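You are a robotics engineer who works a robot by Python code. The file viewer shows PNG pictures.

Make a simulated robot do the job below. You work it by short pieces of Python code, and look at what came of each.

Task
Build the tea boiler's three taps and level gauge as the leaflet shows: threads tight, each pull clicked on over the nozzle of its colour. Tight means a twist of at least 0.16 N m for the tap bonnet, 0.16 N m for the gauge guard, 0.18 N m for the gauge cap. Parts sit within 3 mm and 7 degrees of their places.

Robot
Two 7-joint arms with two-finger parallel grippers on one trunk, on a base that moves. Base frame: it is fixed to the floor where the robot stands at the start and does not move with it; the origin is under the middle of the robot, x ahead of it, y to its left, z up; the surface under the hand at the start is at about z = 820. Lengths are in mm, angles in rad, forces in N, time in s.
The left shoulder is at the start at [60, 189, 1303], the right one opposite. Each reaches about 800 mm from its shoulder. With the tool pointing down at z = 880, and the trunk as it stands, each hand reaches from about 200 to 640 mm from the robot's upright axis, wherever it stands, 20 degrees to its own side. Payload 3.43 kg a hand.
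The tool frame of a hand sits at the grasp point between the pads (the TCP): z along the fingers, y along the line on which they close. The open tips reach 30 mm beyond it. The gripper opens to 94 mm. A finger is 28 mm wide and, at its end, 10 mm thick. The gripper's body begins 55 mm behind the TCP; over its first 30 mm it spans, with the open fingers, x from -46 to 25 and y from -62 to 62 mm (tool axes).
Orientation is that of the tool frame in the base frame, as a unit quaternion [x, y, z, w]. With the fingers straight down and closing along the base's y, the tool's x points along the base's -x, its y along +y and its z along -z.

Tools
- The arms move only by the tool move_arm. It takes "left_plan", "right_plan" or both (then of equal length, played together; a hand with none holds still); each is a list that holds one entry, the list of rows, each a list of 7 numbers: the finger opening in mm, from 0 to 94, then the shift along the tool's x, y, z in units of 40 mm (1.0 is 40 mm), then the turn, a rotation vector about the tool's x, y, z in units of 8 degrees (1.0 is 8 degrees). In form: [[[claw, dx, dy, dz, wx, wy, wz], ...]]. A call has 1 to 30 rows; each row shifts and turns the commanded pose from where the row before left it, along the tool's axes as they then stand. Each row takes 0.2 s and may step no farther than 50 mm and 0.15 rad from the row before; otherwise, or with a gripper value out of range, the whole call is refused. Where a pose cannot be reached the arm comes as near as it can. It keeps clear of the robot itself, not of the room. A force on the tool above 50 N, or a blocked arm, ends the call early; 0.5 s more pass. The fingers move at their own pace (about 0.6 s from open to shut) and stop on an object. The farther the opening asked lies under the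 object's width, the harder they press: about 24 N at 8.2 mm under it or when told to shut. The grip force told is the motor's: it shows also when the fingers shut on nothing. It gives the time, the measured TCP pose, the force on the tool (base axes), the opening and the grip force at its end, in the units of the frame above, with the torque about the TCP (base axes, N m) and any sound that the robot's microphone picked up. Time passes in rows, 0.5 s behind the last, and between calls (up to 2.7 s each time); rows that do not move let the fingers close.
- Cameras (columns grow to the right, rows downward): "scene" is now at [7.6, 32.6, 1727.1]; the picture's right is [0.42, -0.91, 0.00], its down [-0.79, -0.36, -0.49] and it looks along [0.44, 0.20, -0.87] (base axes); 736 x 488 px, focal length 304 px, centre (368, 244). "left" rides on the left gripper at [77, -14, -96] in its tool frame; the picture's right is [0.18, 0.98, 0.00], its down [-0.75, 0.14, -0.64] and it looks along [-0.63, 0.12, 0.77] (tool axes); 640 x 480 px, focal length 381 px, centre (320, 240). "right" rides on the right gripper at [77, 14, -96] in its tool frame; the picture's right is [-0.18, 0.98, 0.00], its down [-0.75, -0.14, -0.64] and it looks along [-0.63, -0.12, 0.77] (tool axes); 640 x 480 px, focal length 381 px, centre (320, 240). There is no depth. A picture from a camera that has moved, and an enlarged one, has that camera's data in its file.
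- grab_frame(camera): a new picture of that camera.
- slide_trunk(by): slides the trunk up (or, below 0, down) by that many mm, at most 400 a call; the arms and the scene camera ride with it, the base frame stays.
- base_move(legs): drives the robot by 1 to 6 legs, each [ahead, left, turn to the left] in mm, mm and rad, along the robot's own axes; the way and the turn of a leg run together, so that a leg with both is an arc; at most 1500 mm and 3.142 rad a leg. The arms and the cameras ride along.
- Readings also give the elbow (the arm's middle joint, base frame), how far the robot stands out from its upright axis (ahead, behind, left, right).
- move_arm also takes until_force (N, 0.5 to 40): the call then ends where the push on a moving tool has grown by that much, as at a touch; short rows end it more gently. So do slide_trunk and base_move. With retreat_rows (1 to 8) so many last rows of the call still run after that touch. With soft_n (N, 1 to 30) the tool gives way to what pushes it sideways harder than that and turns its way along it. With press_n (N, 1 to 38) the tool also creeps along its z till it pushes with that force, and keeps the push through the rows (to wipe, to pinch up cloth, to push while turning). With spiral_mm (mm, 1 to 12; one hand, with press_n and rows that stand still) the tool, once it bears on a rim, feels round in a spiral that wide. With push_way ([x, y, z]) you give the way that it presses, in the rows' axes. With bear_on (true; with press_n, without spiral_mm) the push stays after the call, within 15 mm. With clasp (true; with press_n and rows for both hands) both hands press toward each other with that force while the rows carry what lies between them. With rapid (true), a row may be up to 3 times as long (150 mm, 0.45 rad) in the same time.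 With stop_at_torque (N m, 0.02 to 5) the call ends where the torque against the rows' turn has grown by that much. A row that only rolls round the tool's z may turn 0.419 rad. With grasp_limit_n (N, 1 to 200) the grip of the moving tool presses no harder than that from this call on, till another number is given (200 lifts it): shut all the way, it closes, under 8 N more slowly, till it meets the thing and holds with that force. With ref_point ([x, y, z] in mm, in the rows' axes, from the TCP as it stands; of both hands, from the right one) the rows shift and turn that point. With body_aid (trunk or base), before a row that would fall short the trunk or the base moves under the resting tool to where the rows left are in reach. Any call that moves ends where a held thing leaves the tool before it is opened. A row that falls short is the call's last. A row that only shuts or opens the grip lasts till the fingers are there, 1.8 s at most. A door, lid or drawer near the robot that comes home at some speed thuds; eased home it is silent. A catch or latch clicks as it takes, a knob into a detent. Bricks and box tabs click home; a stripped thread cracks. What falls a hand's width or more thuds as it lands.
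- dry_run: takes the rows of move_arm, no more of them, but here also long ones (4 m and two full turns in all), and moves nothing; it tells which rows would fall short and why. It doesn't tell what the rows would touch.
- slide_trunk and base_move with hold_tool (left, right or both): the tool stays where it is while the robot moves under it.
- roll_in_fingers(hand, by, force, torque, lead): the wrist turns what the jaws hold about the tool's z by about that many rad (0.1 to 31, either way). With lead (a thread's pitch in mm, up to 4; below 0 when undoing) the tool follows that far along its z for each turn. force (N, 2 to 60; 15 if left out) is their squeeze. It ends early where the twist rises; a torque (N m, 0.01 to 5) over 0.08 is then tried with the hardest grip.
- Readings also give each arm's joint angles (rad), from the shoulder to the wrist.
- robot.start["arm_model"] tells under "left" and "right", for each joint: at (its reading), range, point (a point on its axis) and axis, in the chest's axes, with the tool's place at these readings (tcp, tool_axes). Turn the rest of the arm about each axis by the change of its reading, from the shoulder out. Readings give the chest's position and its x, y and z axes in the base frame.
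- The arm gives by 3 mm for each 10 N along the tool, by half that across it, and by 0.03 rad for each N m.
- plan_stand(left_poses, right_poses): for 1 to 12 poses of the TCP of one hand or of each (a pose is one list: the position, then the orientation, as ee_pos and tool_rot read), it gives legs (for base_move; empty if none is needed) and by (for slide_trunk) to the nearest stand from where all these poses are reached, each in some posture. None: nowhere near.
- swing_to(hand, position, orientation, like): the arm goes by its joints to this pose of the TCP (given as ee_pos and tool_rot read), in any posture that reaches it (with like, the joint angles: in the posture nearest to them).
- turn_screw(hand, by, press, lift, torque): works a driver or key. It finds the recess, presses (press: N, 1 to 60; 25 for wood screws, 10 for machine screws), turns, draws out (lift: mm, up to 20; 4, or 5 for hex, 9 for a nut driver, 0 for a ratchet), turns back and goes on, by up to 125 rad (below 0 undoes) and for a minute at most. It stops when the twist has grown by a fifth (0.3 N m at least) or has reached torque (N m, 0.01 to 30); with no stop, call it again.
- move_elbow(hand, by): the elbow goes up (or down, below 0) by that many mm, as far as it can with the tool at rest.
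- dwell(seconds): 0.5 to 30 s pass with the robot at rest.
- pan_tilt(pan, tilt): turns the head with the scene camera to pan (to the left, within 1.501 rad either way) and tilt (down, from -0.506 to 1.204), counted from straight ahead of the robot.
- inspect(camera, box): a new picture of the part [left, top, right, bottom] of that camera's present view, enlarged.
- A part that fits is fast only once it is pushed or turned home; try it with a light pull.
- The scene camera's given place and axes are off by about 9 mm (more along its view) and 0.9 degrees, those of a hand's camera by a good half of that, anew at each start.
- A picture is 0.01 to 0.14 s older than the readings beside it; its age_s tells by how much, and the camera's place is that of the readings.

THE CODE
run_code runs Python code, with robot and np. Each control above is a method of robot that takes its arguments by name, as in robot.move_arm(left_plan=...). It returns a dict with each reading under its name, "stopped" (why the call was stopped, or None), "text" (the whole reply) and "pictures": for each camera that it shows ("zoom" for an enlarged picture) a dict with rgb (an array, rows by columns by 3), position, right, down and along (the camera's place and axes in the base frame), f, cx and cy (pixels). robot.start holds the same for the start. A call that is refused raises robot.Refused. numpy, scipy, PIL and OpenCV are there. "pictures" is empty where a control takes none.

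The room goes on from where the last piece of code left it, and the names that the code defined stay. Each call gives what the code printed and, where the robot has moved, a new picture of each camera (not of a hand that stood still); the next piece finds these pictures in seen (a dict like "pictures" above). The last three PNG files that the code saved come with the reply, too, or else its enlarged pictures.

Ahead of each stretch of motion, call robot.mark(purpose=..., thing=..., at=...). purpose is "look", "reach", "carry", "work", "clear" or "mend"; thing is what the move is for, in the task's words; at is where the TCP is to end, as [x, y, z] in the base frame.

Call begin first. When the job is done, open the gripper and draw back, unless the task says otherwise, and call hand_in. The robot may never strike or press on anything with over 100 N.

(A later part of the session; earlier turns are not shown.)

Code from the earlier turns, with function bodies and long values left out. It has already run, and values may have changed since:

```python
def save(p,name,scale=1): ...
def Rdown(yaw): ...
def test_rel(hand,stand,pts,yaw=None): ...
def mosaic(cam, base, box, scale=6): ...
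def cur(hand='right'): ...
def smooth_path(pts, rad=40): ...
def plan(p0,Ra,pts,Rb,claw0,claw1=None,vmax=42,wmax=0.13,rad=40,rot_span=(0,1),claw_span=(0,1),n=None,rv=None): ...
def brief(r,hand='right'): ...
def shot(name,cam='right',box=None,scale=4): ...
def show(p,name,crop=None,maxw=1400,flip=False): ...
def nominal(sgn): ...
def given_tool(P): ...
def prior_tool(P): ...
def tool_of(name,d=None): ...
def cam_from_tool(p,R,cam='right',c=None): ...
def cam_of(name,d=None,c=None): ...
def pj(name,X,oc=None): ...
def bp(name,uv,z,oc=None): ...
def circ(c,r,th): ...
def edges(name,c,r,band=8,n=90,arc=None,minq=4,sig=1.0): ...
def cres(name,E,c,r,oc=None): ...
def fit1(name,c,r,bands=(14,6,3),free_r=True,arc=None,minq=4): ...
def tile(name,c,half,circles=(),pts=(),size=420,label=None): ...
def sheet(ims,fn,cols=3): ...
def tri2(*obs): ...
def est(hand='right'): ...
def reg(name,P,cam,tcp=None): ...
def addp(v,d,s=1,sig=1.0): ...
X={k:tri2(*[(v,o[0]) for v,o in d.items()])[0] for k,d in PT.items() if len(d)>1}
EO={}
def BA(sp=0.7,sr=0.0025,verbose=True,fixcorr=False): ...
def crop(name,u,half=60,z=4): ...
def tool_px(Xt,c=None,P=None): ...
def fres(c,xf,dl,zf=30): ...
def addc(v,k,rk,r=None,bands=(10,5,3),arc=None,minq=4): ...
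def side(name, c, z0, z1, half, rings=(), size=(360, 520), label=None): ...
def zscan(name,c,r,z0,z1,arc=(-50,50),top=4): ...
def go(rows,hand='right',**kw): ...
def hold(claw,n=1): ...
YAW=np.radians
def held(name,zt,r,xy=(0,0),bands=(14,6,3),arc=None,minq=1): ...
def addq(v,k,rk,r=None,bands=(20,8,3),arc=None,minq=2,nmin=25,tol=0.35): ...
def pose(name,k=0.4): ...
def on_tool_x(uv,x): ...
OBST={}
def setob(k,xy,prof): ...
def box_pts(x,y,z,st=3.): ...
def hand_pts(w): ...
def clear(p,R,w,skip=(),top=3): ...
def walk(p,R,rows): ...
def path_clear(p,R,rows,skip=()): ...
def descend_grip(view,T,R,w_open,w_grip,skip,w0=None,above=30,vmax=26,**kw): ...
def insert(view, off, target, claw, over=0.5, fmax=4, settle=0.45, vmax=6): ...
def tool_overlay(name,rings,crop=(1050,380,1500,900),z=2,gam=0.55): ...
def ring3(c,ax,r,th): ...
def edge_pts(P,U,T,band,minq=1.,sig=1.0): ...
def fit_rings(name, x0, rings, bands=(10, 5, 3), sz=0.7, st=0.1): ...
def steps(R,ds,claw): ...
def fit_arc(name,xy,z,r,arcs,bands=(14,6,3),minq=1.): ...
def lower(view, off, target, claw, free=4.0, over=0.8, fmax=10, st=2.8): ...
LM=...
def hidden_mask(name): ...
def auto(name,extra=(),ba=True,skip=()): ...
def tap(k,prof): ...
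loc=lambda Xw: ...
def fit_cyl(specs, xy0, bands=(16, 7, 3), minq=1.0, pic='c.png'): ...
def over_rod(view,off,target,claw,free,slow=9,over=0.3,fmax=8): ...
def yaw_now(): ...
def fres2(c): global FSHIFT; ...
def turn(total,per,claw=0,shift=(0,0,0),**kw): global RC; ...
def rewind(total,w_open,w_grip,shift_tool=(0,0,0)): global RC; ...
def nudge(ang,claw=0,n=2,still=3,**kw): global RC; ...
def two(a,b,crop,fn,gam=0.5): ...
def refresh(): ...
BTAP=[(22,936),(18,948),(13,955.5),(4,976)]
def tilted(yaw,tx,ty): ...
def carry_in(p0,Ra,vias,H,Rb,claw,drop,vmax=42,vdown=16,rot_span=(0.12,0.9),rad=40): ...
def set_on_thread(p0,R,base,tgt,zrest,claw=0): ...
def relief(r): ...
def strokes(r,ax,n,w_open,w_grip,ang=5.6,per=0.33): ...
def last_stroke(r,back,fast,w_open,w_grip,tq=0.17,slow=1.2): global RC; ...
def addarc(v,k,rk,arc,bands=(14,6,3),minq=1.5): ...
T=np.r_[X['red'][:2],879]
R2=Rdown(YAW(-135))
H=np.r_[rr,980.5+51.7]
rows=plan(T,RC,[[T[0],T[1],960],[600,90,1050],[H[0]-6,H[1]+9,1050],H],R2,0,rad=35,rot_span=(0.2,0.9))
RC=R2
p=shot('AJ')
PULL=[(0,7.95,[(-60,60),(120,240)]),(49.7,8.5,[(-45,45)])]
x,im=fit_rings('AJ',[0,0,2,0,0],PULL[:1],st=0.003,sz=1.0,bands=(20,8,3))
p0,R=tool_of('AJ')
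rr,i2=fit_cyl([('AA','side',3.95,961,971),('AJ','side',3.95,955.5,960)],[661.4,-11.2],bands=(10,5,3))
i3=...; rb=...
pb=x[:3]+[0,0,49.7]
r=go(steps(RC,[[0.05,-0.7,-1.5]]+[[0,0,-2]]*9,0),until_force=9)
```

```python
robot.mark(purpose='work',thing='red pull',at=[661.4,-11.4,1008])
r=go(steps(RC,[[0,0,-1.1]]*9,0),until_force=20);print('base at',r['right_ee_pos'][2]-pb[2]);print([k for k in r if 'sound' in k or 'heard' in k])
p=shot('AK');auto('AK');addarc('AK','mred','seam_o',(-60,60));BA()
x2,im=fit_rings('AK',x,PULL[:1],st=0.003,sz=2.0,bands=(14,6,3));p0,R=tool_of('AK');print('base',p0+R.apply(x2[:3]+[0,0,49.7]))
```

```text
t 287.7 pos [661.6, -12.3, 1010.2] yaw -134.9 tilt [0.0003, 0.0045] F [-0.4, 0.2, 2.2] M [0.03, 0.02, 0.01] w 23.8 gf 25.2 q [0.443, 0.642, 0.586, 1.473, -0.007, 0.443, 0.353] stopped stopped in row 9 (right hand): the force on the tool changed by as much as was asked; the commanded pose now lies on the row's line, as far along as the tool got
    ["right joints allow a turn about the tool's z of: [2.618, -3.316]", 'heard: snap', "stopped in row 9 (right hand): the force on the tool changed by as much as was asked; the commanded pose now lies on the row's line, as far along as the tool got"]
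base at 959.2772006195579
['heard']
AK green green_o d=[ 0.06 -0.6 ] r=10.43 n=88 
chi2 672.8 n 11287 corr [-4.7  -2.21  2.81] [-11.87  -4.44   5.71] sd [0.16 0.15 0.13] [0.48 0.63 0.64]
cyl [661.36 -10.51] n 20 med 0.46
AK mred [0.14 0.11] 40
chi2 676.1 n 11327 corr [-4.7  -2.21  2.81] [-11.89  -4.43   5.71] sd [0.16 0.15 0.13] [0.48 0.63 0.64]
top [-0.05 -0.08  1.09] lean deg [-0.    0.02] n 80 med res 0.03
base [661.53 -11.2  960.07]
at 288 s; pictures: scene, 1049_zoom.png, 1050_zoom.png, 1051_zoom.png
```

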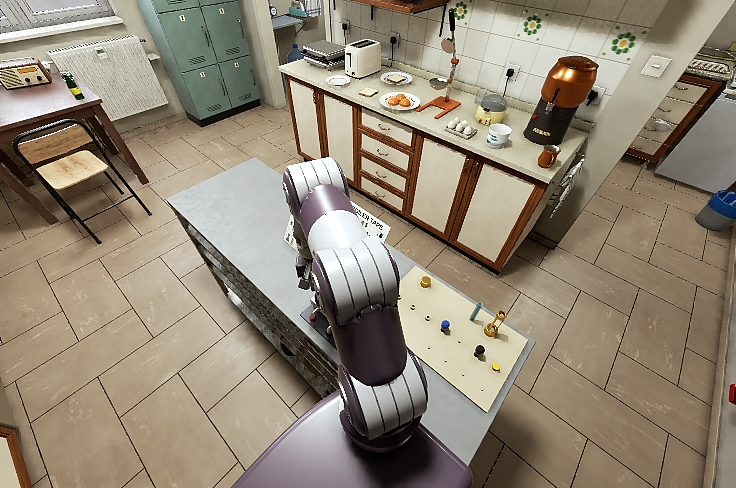

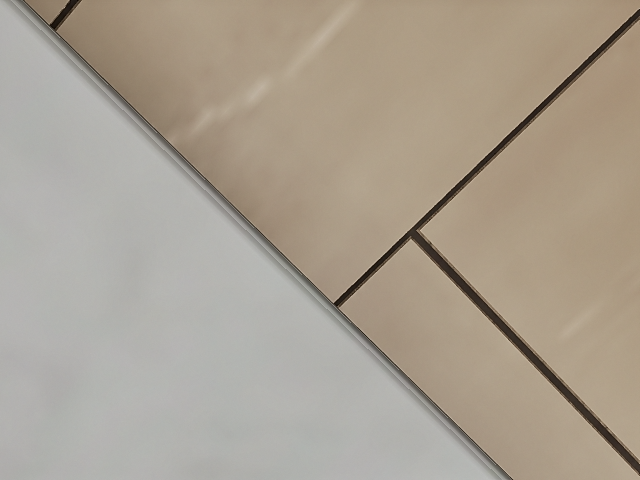

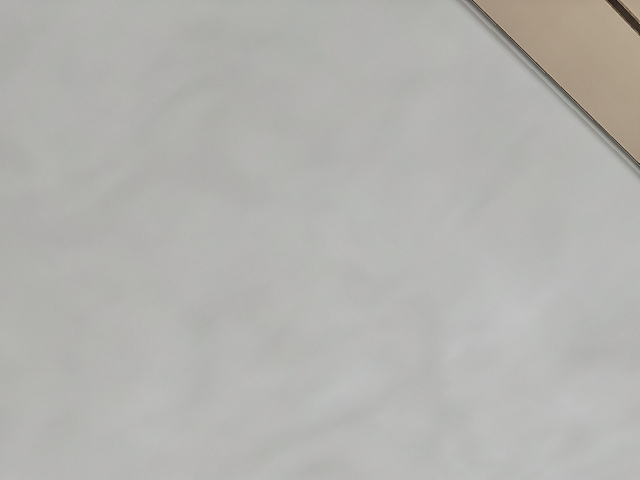

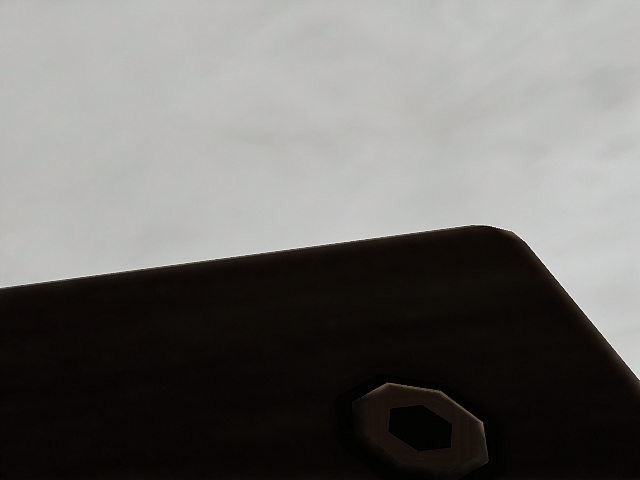

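```python
def tug(up=2.2):
    r=go(steps(RC,[[0,0,up/2]]*2,0)+hold(0,3));print('mean force',r.get('right_mean force'));return r
r=tug(2.2)
```

```text
t 288.8 pos [662.5, -10.3, 1011.5] yaw -134.9 tilt [-0.0015, 0.0037] F [-0.5, -0.2, -1.2] M [0.01, -0.01, 0.0] w 23.8 gf 24.1 q [0.443, 0.635, 0.59, 1.48, -0.007, 0.438, 0.354] stopped None
    ["right joints allow a turn about the tool's z of: [2.618, -3.316]"]
mean force [-0.35, 0.27, -1.04]
at 289 s; pictures: scene
```

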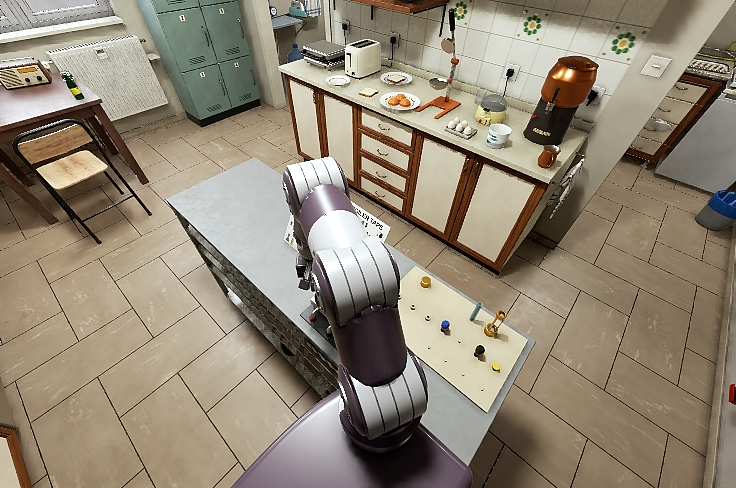

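```python
r=tug(1.2)
```

```text
t 289.9 pos [662.2, -10.4, 1011.6] yaw -134.9 tilt [0.0011, 0.0026] F [1.8, 0.0, -4.7] M [0.02, -0.09, 0.0] w 23.8 gf 24.2 q [0.445, 0.637, 0.588, 1.478, -0.003, 0.442, 0.347] stopped None
    ["right joints allow a turn about the tool's z of: [2.618, -3.316]"]
mean force [0.72, 0.14, -3.53]
at 290 s; pictures: scene
```

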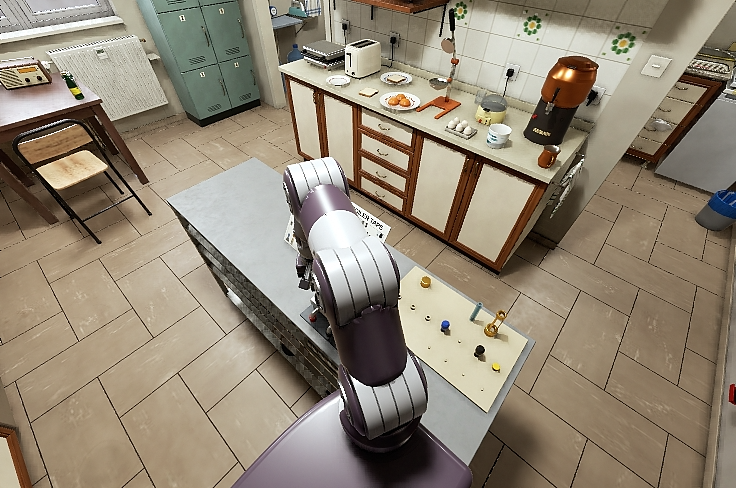

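```python
PTAP=BTAP+[(8.5,975),(12.5,1010)]
def fetch_pull(k,name,p1,yaw,pre):
    global RC,T
    R2=Rdown(YAW(yaw));H=np.r_[X[k][:2],925]
    rows=pre+hold(36)+plan(p1,RC,[[p1[0],p1[1],1065],[H[0]+22,H[1]-30,985],H],R2,36,36,rad=32,rot_span=(0.15,0.9))
    print(len(rows),sorted(clear(q,S,w,(),1)[0] for q,S,w in walk(p1,RC,rows[len(pre):]))[:4])
    robot.mark(purpose='reach',thing=name,at=np.r_[H[:2],879].tolist())
    r=go(rows);RC=R2;v='h'+k
    p=shot(v);auto(v);assert (v,k,'pull_t') in EO;p0,R=tool_of(v);print(p0,R.apply([0,0,1000]),np.degrees(yaw_now()))
    T=np.r_[X[k][:2],879]
    r=descend_grip(v,T,RC,35,0,(k,),w0=36,above=32,vmax=20)
    assert 22<r['right_grip_width']<27
    OBST.pop(k);LM.pop(k)
def carry_pull(k,name,rod,yaw,via):
    global RC,x,p0,R
    R2=Rdown(YAW(yaw));H=np.r_[rod,980.5+51.5]
    rows=plan(T,RC,[[T[0],T[1],960],via,[H[0]-9,H[1]+7,1050],H],R2,0,rad=35,rot_span=(0.2,0.9))
    print(len(rows),path_clear(T,RC,rows),robot.dry_run(right_plan=[rows])['text'])
    robot.mark(purpose='carry',thing=name,at=[H[0],H[1],1011])
    r=go(rows);RC=R2;v='c'+k+'p'
    p=shot(v);show(p,'a.png',maxw=1280);auto(v);addarc(v,'m'+k,'seam_o',(-60,60));BA()
    x,im=fit_rings(v,[0,0,1.5,0,0],PULL[:1],st=0.003,sz=1.0,bands=(20,8,3));p0,R=tool_of(v)
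    print(p0,R.apply([0,0,1000]),'base',p0+R.apply(x[:3]+[0,0,49.7]),rod)
    sheet([tool_overlay(v,[(x[:3],7.95),(x[:3]+[0,0,49.7],8.5),(loc(np.r_[rod,973.8]),3.95),(loc(np.r_[rod,955]),3.95)],(1080,330,1480,1030),z=2)],'c.png',1)
    return v
setob('sred',X['sred'],PTAP)
fetch_pull('blk','black pull',np.array([661.5,-11.2,1010.8]),-105,steps(RC,[[0,0,-2.6]],0))
v=carry_pull('blk','black pull',rb,-140,[600,150,1045])
```

```text
18 [(4.9, 'fing', 'sred'), (4.9, 'fing', 'sred'), (11.4, 'fing', 'sred'), (17.7, 'fing', 'sred')]
t 294.2 pos [445.3, 437.1, 926.4] yaw -104.8 tilt [-0.0019, -0.004] F [0.1, -0.1, 0.0] M [0.0, -0.01, -0.01] w 36.0 gf 0.0 q [1.794, 0.862, 0.635, 1.337, 0.016, 0.305, -1.545] stopped None
    ["right joints allow a turn about the tool's z of: [4.538, -1.396]"]
hblk blk pull_t d=[-0.21  0.55] r=7.93 n=88 
chi2 677.7 n 11421 corr [-4.7  -2.21  2.8 ] [-11.9   -4.43   5.7 ] sd [0.16 0.14 0.13] [0.48 0.63 0.63]
[444.42 437.48 926.62] [   -0.01    -1.42 -1000.  ] -104.79281826019213
clearance [((14.8, 'body', 'guard'), 2), ((14.8, 'body', 'guard'), 3)]
t 296.8 pos [444.9, 435.1, 878.5] yaw -104.8 tilt [-0.0016, -0.0012] F [-0.1, 1.3, 0.0] M [0.04, -0.02, 0.02] w 24.0 gf 23.9 q [1.789, 1.019, 0.632, 1.225, 0.009, 0.265, -1.534] stopped None
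    ["right joints allow a turn about the tool's z of: [4.538, -1.396]"]
15 [((14.8, 'body', 'guard'), 0), ((26.0, 'fing', 'sblk'), 14)] every row is in reach
t 300.9 pos [660.2, 64.2, 1030.3] yaw -139.8 tilt [-0.0005, -0.0044] F [-0.4, 0.0, -0.3] M [-0.02, 0.01, 0.01] w 24.0 gf 23.9 q [0.545, 0.41, 0.7, 1.73, 0.003, 0.298, 0.326] stopped None
    ["right joints allow a turn about the tool's z of: [2.618, -3.316]"]
cblkp green green_o d=[0.03 0.64] r=10.42 n=86 
chi2 679.4 n 11513 corr [-4.71 -2.2   2.81] [-11.91  -4.45   5.68] sd [0.16 0.14 0.13] [0.48 0.63 0.63]
cyl [660.84  64.43] n 20 med 0.49
cblkp mblk [-0.28  0.04] 35
chi2 683.3 n 11548 corr [-4.7  -2.19  2.81] [-11.89  -4.46   5.69] sd [0.16 0.14 0.13] [0.47 0.63 0.63]
top [-0.85 -0.05  0.32] lean deg [ 0. -0.] n 69 med res 0.07
[ 660.71   64.48 1030.22] [    0.37    -0.15 -1000.  ] base [660.05  63.96 980.2 ] [660.37  64.82]
at 301 s; pictures: scene, right, a.png, c.png
```

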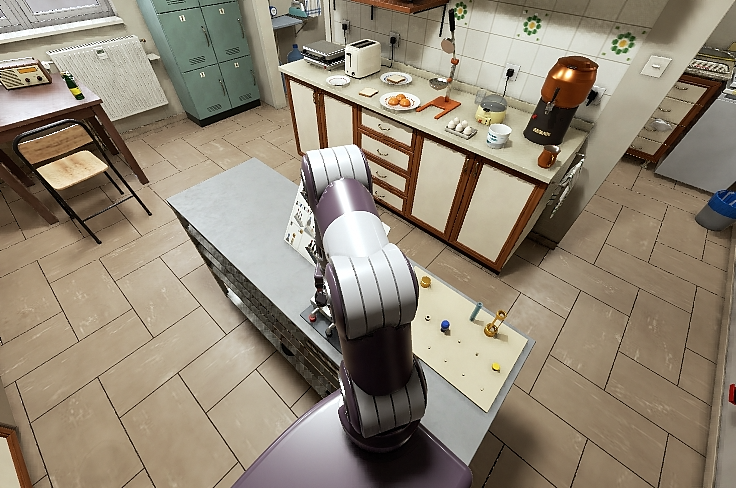

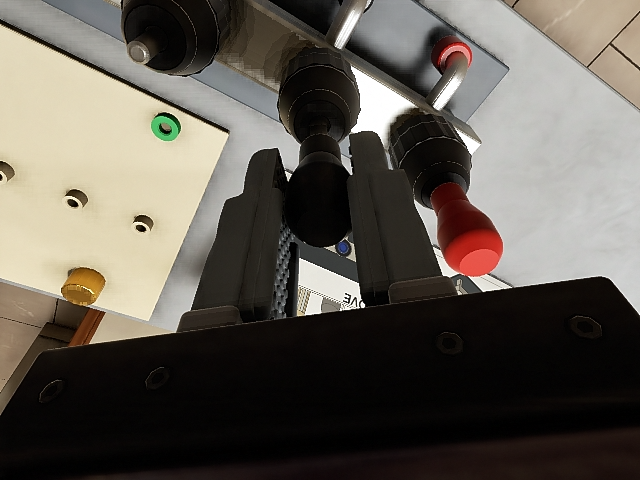

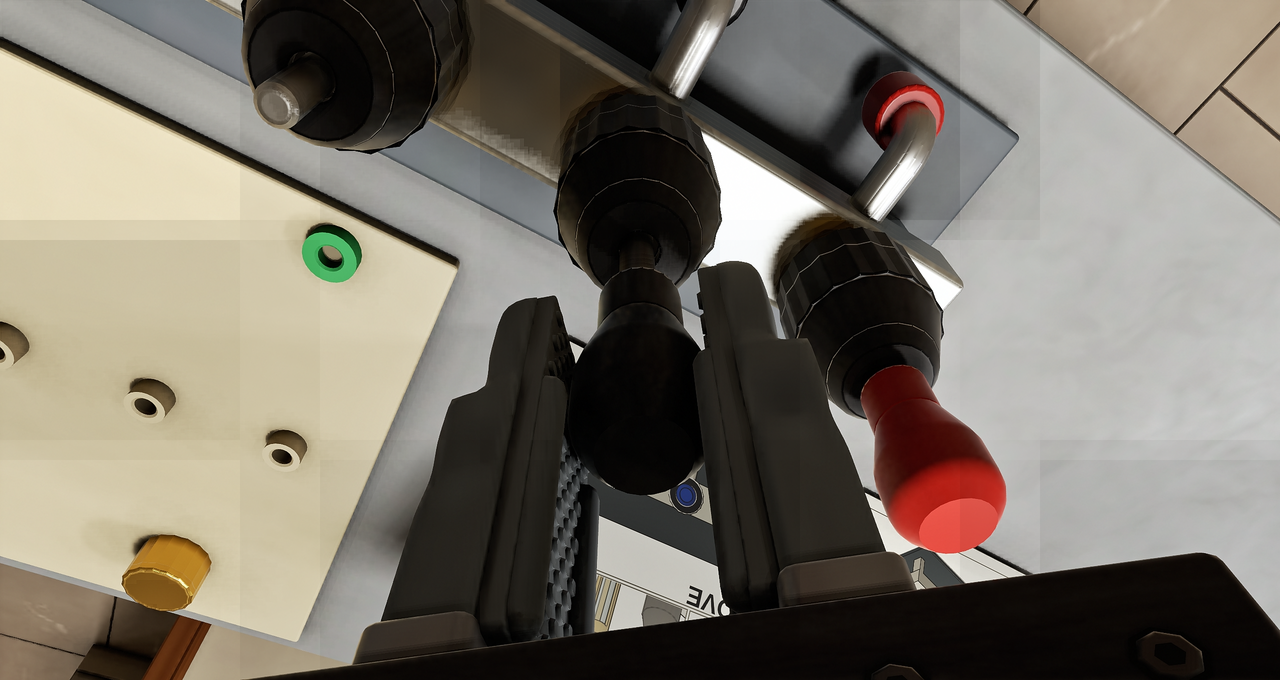

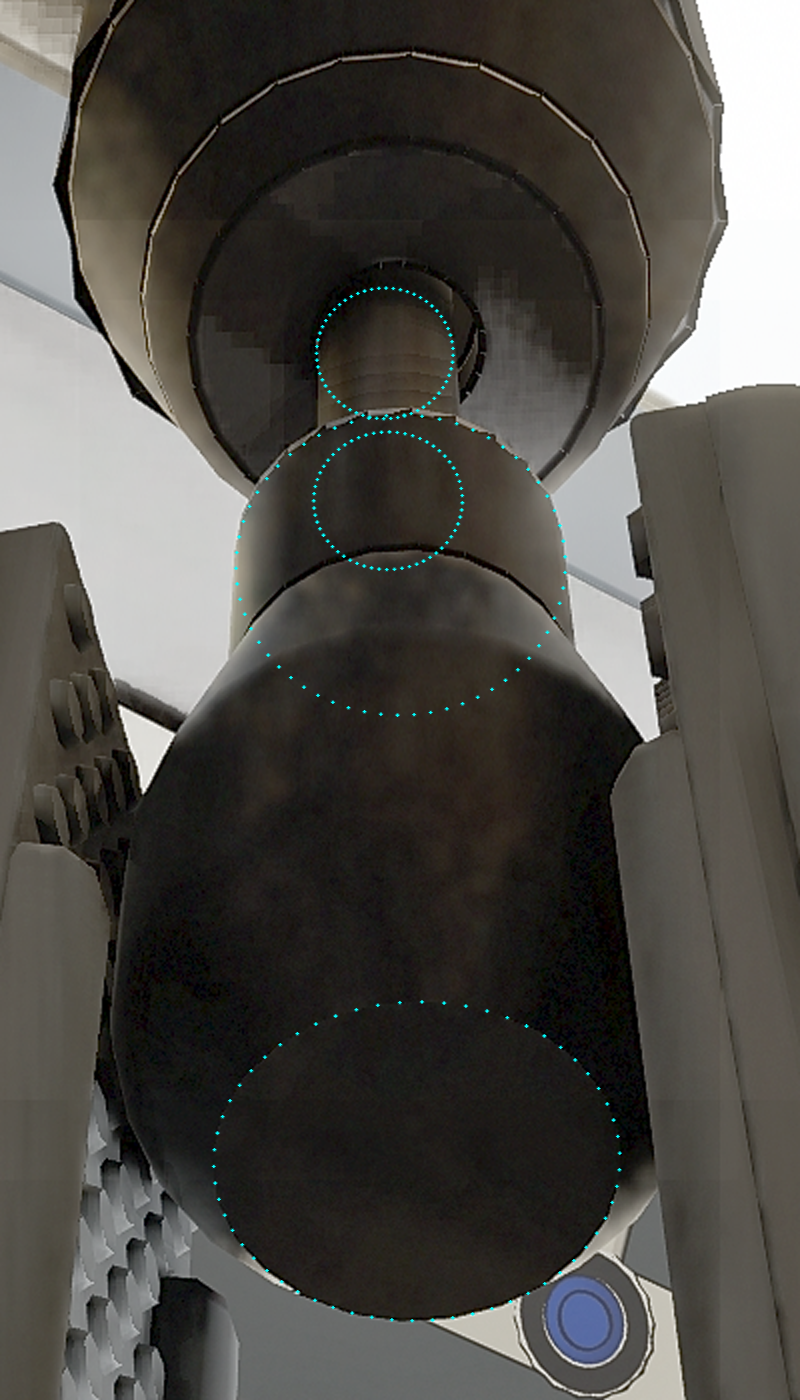

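```python
def click_on(name,rod):
    pb=x[:3]+[0,0,49.7];b=p0+R.apply(pb);d=b[2]-960.6
    robot.mark(purpose='carry',thing=name,at=[rod[0],rod[1],960+pb[2]])
    r=go(steps(RC,[[rod[0]-b[0],rod[1]-b[1],-1.5]]+[[0,0,-2]]*3+[[0,0,-(d-7.5)/4]]*4,0),until_force=9)
    zb=r['right_ee_pos'][2]-pb[2];print('base at',zb);assert zb<964
    robot.mark(purpose='work',thing=name,at=[rod[0],rod[1],960+pb[2]])
    r=go(steps(RC,[[0,0,-1.3]]*8,0),until_force=20);print('base at',r['right_ee_pos'][2]-pb[2]);assert 'snap' in r['text']
    f=r['right_wrist_force'][2]
    r=tug(2.7+0.3*np.clip(f,0,20));return r,pb
r,pb=click_on('black pull',rb+[0.05,-0.08])
```

```text
t 302.9 pos [661.1, 64.2, 1009.2] yaw -139.8 tilt [-0.0012, -0.0026] F [-0.6, 0.9, 0.6] M [0.0, 0.01, -0.03] w 24.0 gf 23.9 q [0.545, 0.463, 0.719, 1.7, 0.002, 0.258, 0.328] stopped None
    ["right joints allow a turn about the tool's z of: [2.618, -3.316]"]
base at 959.1765827095255
t 305.2 pos [661.6, 64.3, 1009.2] yaw -139.8 tilt [-0.0043, -0.0058] F [-0.2, -0.8, 3.0] M [0.04, 0.0, -0.03] w 24.0 gf 23.9 q [0.541, 0.466, 0.723, 1.696, -0.016, 0.248, 0.351] stopped stopped in row 8 (right hand): the force on the tool changed by as much as was asked; the commanded pose now lies on the row's line, as far along as the tool got
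    ["right joints allow a turn about the tool's z of: [2.618, -3.316]", 'heard: snap', "stopped in row 8 (right hand): the force on the tool changed by as much as was asked; the commanded pose now lies on the row's line, as far along as the tool got"]
base at 959.1765827095255
t 306.2 pos [663.0, 66.2, 1010.3] yaw -139.8 tilt [-0.0007, 0.0019] F [-1.0, -1.4, -3.5] M [-0.09, 0.01, 0.02] w 24.0 gf 24.1 q [0.541, 0.463, 0.721, 1.702, -0.005, 0.257, 0.34] stopped None
    ["right joints allow a turn about the tool's z of: [2.618, -3.316]"]
mean force [-0.31, -0.62, -4.35]
at 306 s; pictures: scene, right
```

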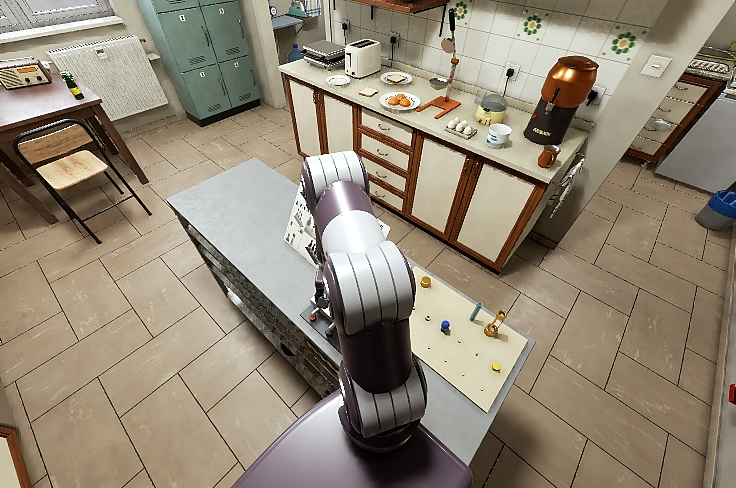

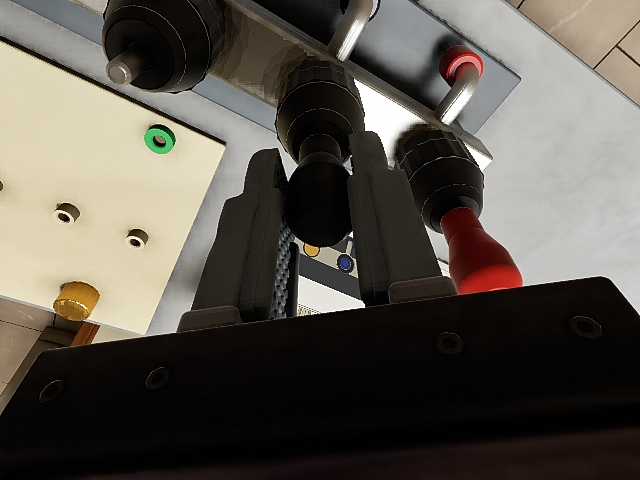

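```python
ru,i3=fit_cyl([('cblkp','side',3.95,962,971),('cblkp','arc',3.95,973.8,120,240)],X['sblu'][:2]+[-0.6,0.3],bands=(14,7,3));sheet(i3,'b.png',1)
setob('sblk',X['sblk'],PTAP)
fetch_pull('blu','blue pull',np.array([661.4,65.2,1009.8]),-130,steps(RC,[[0,0,-2.6]],0))
v=carry_pull('blu','blue pull',ru,-150,[590,200,1040])
ru2,i4=fit_cyl([('cblkp','side',3.95,962,971),(v,'side',3.95,955.5,960)],ru,bands=(10,5,3));sheet(i3+i4,'b.png',3)
```

```text
cyl [660.19 139.43] n 47 med 0.57
14 [(5.1, 'fing', 'sblk'), (5.1, 'fing', 'sblk'), (10.5, 'fing', 'sblk'), (13.7, 'fing', 'sblk')]
t 309.8 pos [446.5, 316.8, 926.1] yaw -130.1 tilt [-0.0025, 0.0054] F [0.2, -0.8, -0.8] M [-0.01, 0.04, 0.02] w 35.6 gf 0.0 q [1.484, 0.843, 0.66, 1.358, -0.014, 0.278, -0.763] stopped None
    ["right joints allow a turn about the tool's z of: [3.665, -2.094]"]
hblu blu pull_t d=[ 0.72 -0.05] r=7.94 n=90 
hblu tube tube_o d=[0.86 0.04] r=7.95 n=87 
chi2 687.1 n 11731 corr [-4.72 -2.2   2.81] [-11.9   -4.46   5.71] sd [0.15 0.14 0.13] [0.47 0.62 0.63]
[445.17 317.35 924.92] [  -1.51    4.5  -999.99] -130.0980909115499
clearance [((26.2, 'fing', 'stem1'), 3), ((28.6, 'fing', 'stem1'), 2)]
t 311.6 pos [443.5, 316.6, 880.0] yaw -129.7 tilt [0.0001, 0.0045] F [-0.1, 0.8, 0.3] M [-0.01, -0.02, -0.03] w 23.6 gf 24.1 q [1.478, 0.998, 0.651, 1.244, -0.017, 0.246, -0.763] stopped None
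    ["right joints allow a turn about the tool's z of: [3.665, -2.094]"]
11 [((26.0, 'fing', 'sblu'), 10), ((33.6, 'fing', 'sblu'), 9)] every row is in reach
t 314.3 pos [660.7, 140.9, 1031.6] yaw -149.5 tilt [-0.0033, -0.003] F [0.4, -0.3, 0.4] M [-0.02, 0.03, 0.03] w 23.6 gf 24.2 q [0.688, 0.269, 0.789, 1.932, 0.003, 0.148, 0.358] stopped None
    ["right joints allow a turn about the tool's z of: [2.618, -3.316]"]
chi2 687.1 n 11731 corr [-4.72 -2.2   2.81] [-11.9   -4.46   5.71] sd [0.15 0.14 0.13] [0.47 0.62 0.63]
cyl [661.04 139.67] n 20 med 0.17
cblup mblu [0.06 0.36] 37
chi2 690.3 n 11774 corr [-4.72 -2.2   2.81] [-11.91  -4.46   5.71] sd [0.15 0.14 0.13] [0.47 0.62 0.63]
top [0.9  0.09 1.82] lean deg [ 0.   -0.03] n 79 med res 0.04
[ 660.06  139.99 1032.37] [   -1.11    -2.7  -1000.  ] base [660.82 140.23 980.85] [660.19 139.43]
cyl [661.18 138.83] n 57 med 0.64
at 314 s; pictures: scene, right, a.png, c.png, b.png
```

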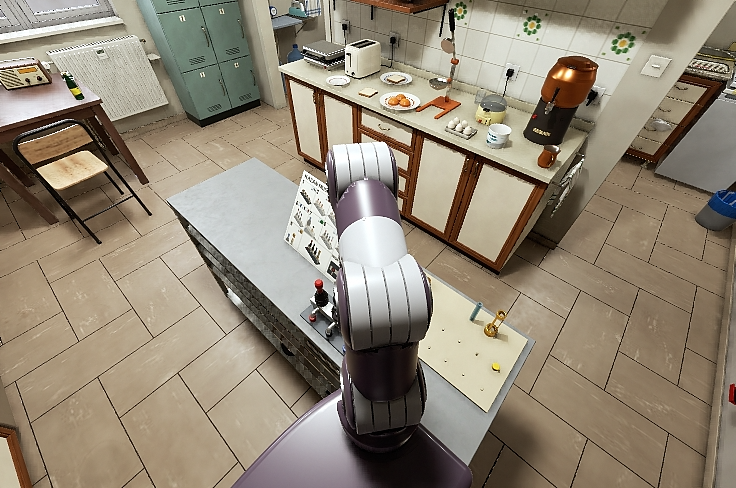

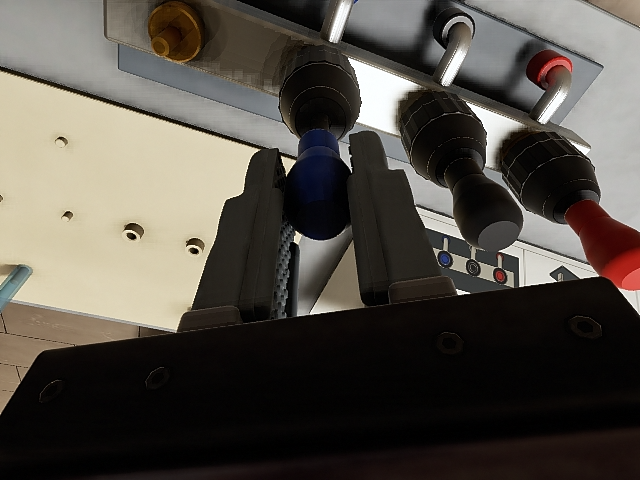

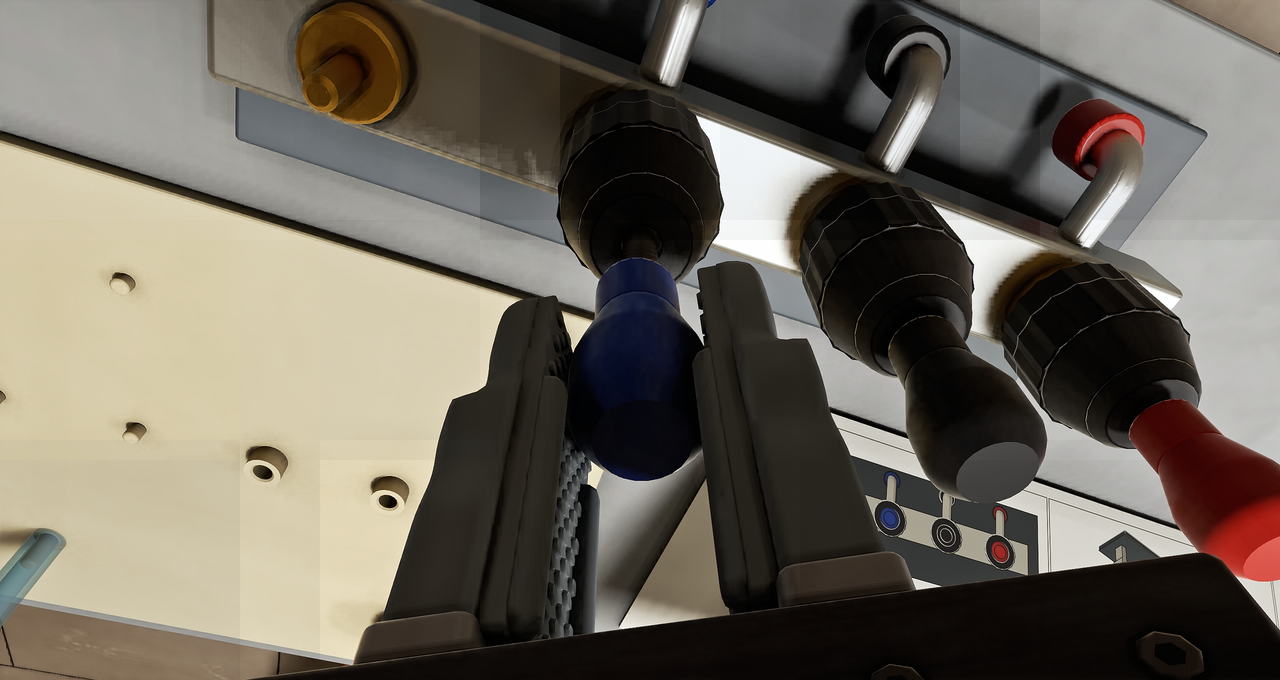

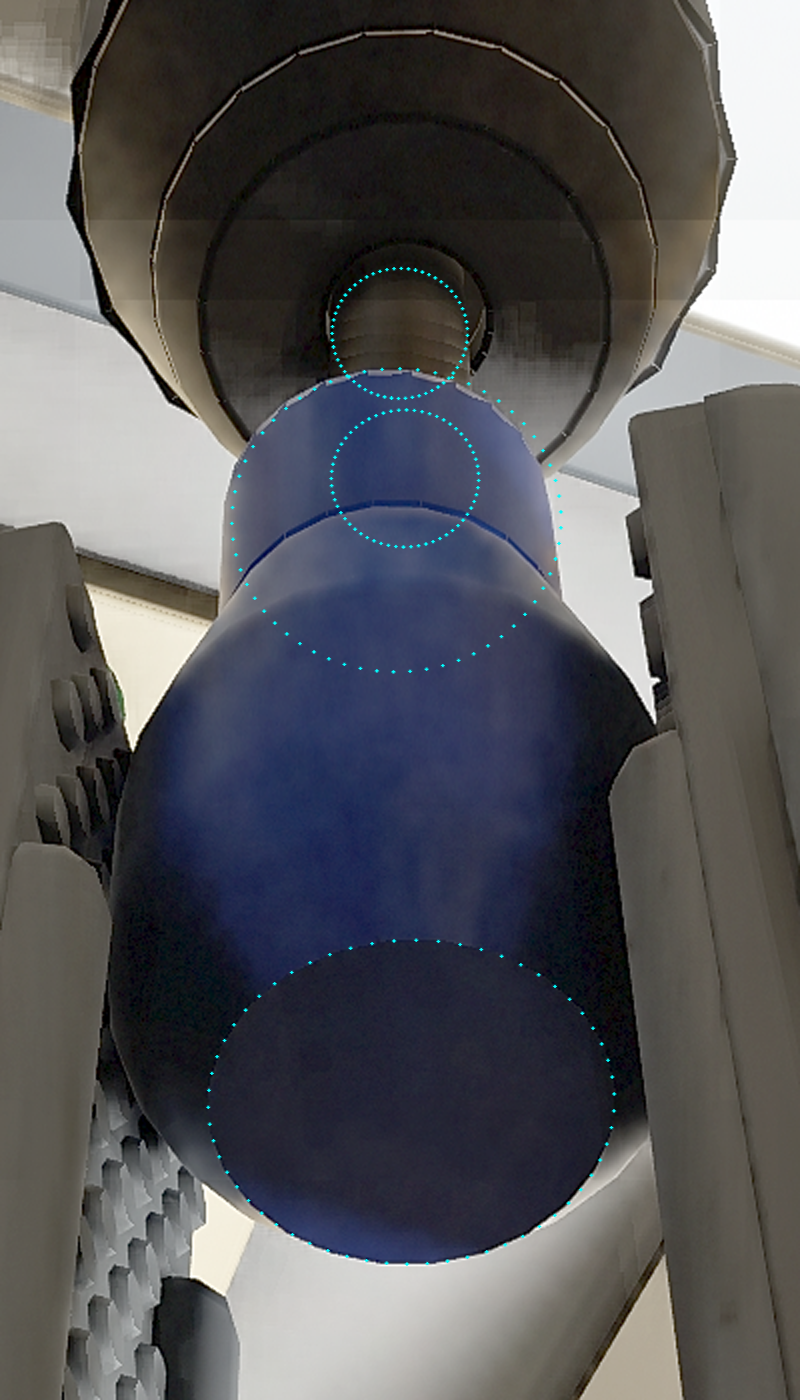

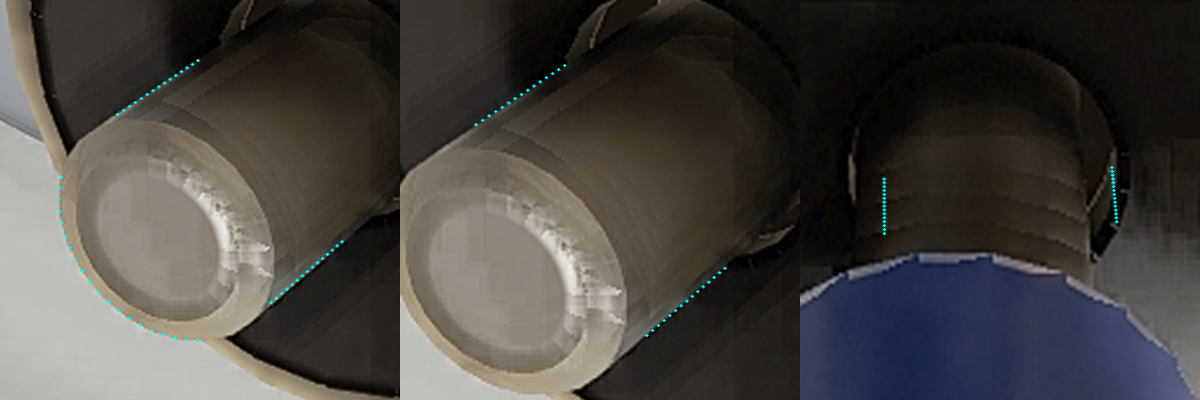

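```python
x[1]-=0.45
r,pb=click_on('blue pull',ru)
sheet([side('cblup',X['spig'],880,940,20,[(906,13),(893,13),(928,4)]),side('AF',X['spig'],880,940,20,[(906,13),(893,13),(928,4)]),side('J3',X['spig'],880,940,20,[(906,13),(893,13),(928,4)]),side('W2',X['green'],815,850,14,[(835.1,10.45),(827.2,10.45)])],'c.png',4)
print(X['spig'],X['green'])
```

```text
t 316.2 pos [659.2, 137.3, 1012.5] yaw -149.5 tilt [-0.0019, -0.0005] F [0.6, -0.4, 2.5] M [0.0, 0.02, 0.0] w 23.6 gf 23.9 q [0.684, 0.335, 0.813, 1.885, 0.005, 0.108, 0.36] stopped None
    ["right joints allow a turn about the tool's z of: [2.618, -6.109]"]
base at 960.9825274037847
t 318.2 pos [660.1, 138.2, 1012.3] yaw -149.7 tilt [0.0005, -0.0019] F [-0.4, 0.2, 3.3] M [-0.01, -0.06, 0.0] w 23.6 gf 24.1 q [0.686, 0.339, 0.813, 1.881, 0.014, 0.108, 0.349] stopped stopped in row 8 (right hand): the force on the tool changed by as much as was asked; the commanded pose now lies on the row's line, as far along as the tool got
    ["right joints allow a turn about the tool's z of: [2.618, -6.109]", 'heard: snap', "stopped in row 8 (right hand): the force on the tool changed by as much as was asked; the commanded pose now lies on the row's line, as far along as the tool got"]
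base at 960.7825274037847
t 319.2 pos [661.3, 138.6, 1012.7] yaw -149.6 tilt [0.0, 0.0] F [1.5, 1.9, -5.6] M [0.03, -0.1, 0.03] w 23.6 gf 23.5 q [0.686, 0.333, 0.812, 1.885, 0.016, 0.11, 0.347] stopped None
    ["right joints allow a turn about the tool's z of: [2.618, -6.109]"]
mean force [1.08, 0.54, -4.96]
[660.49 219.19 928.5 ] [554.67 143.52 835.02]
at 319 s; pictures: scene, right, c.png
```

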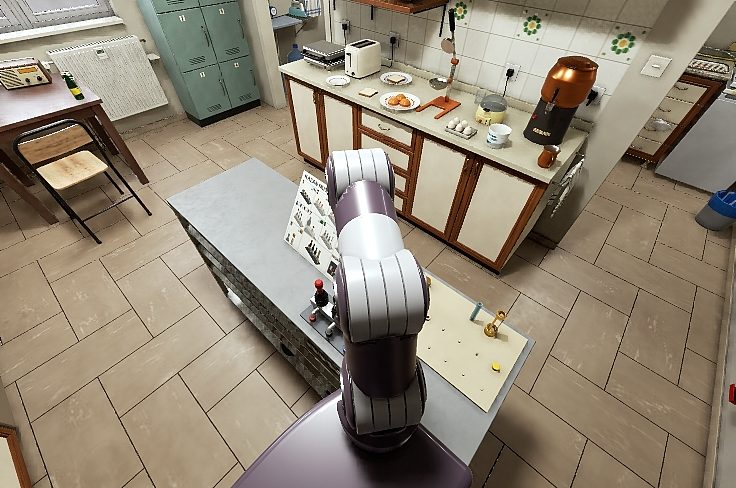

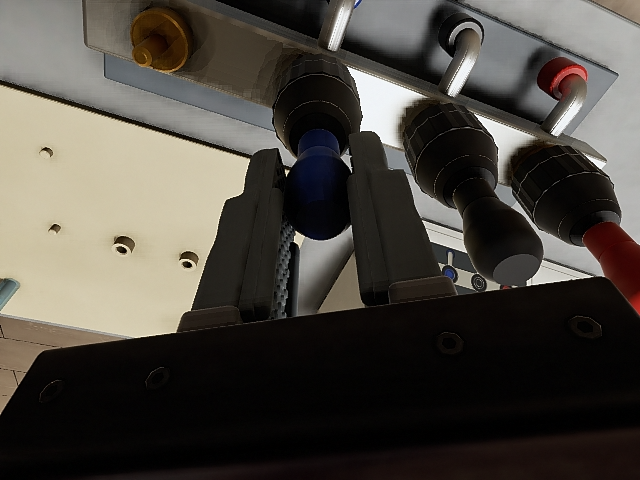

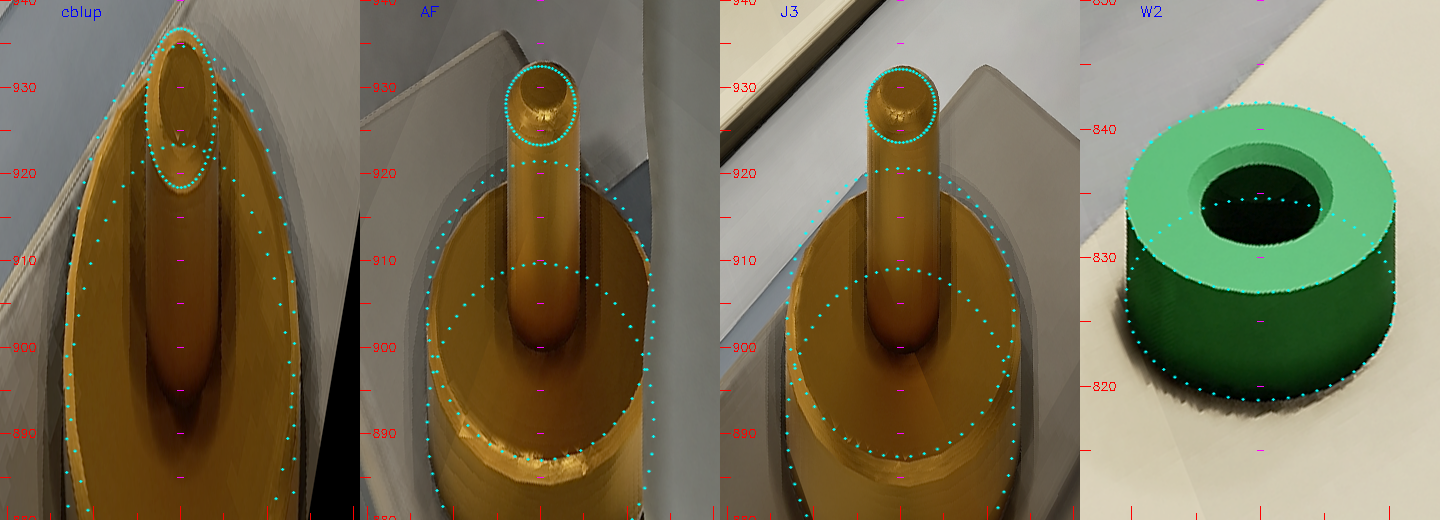

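```python
setob('sblu',X['sblu'],PTAP)
sp,i1=fit_cyl([(v,'side',4.15,912,925) for v in ('AF','J3','AA','P','cblup')],X['spig'],bands=(10,5,3));sheet(i1,'b.png',5)
print(zscan('AF',sp,4.15,900,910,top=2),zscan('J3',sp,4.15,900,910,top=2),zscan('AF',sp,4.15,924,934,arc=(130,230),top=2))
setob('spig',sp,[(13,905),(4.2,930)])
p1=np.array([660.3,138.8,1011.5]);RC=Rdown(YAW(-149.7))
R2=Rdown(YAW(-95));H=np.r_[X['green'][:2],905]
rows=steps(RC,[[0,0,-2.8]],0)+hold(36)+plan(p1,RC,[[p1[0],p1[1],1068],[H[0],H[1],1040],H],R2,36,33,rad=30,rot_span=(0.1,0.62),vmax=36)
print(len(rows),[clear(q,S,w,(),1)[0] for q,S,w in walk(p1,RC,rows[1:])],robot.dry_run(right_plan=[rows])['text'])
print(clear(np.r_[H[:2],861],R2,33,('green',)),clear(np.r_[sp,939],R2,33,('spig',)))
```

```text
cyl [660.89 219.19] n 148 med 0.52
[(904.7, 3.0), (906.3, 1.8)] [(905.0, 3.3), (906.3, 2.1)] [(924.5, 2.0), (928.3, 21.1)]
19 [(5.4, 'fing', 'sblu'), (5.4, 'fing', 'sblu'), (5.3, 'fing', 'sblu'), (9.6, 'fing', 'sblu'), (21.2, 'fing', 'sblu'), (19.7, 'fing', 'sblu'), (16.4, 'fing', 'sblu'), (26.2, 'fing', 'sblu'), (42.6, 'fing', 'sblu'), (51.4, 'fing', 'sblu'), (55.1, 'fing', 'sblu'), (52.8, 'fing', 'sblu'), (39.9, 'body', 'sblu'), (32.3, 'body', 'sblu'), (29.3, 'body', 'sblu'), (23.8, 'body', 'sblu'), (23.8, 'body', 'sblu'), (23.8, 'body', 'sblu')] every row is in reach
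[(17.5, 'body', 'sblu'), (27.1, 'body', 'sblk'), (43.8, 'fing', 'sblu')] [(21.1, 'body', 'sblu'), (44.2, 'fing', 'sblu'), (92.8, 'body', 'sblk')]
at 319 s; pictures: scene, b.png
```

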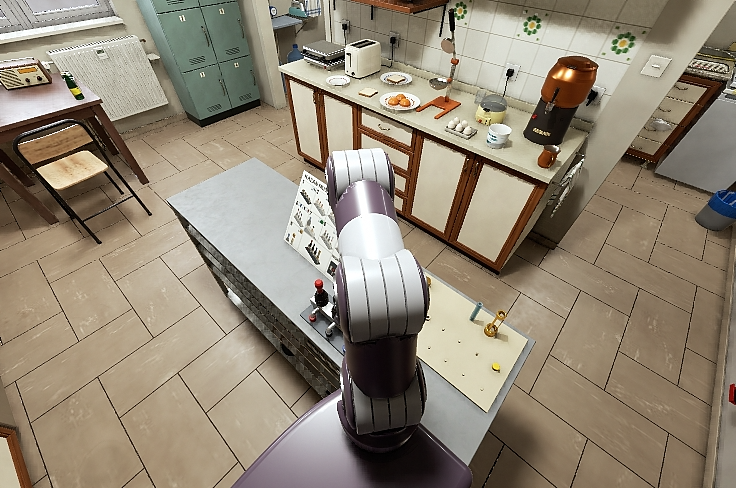

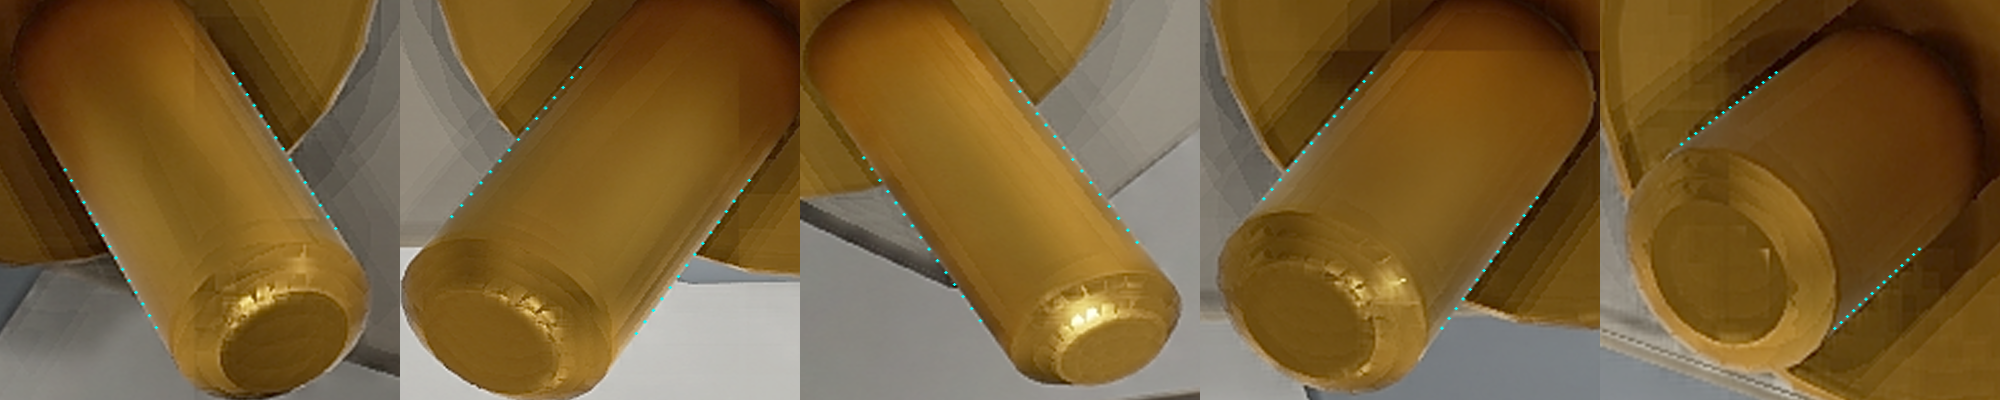

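```python
robot.mark(purpose='reach',thing='green gauge washer',at=[H[0],H[1],861])
r=go(rows);RC=R2
p=shot('AL');print(H,prior_tool(p)[0]);show(p,'a.png',maxw=1280);auto('AL');p0,R=tool_of('AL');print(p0,R.apply([0,0,1000]),X['green'])
r=robot.inspect(camera='scene',box=[300,265,375,350]);save(r['pictures']['zoom'],'b.png')
```

```text
t 323.8 pos [554.1, 141.7, 904.3] yaw -95.3 tilt [0.0015, 0.0013] F [-0.7, 0.2, -0.2] M [0.01, -0.03, -0.02] w 33.3 gf 0.1 q [0.932, 0.827, 0.735, 1.436, 0.012, 0.147, -0.845] stopped None
    ["right joints allow a turn about the tool's z of: [3.84, -2.094]"]
[554.67 143.52 905.  ] [553.65 142.72 905.04]
AL green green_o d=[-0.54 -0.07] r=10.43 n=88 
chi2 692.1 n 11868 corr [-4.72 -2.19  2.8 ] [-11.92  -4.46   5.71] sd [0.15 0.14 0.13] [0.47 0.62 0.63]
[554.12 142.77 905.  ] [   3.51    0.87 -999.99] [554.65 143.52 835.01]
at 324 s; pictures: scene, right, a.png, b.png
```

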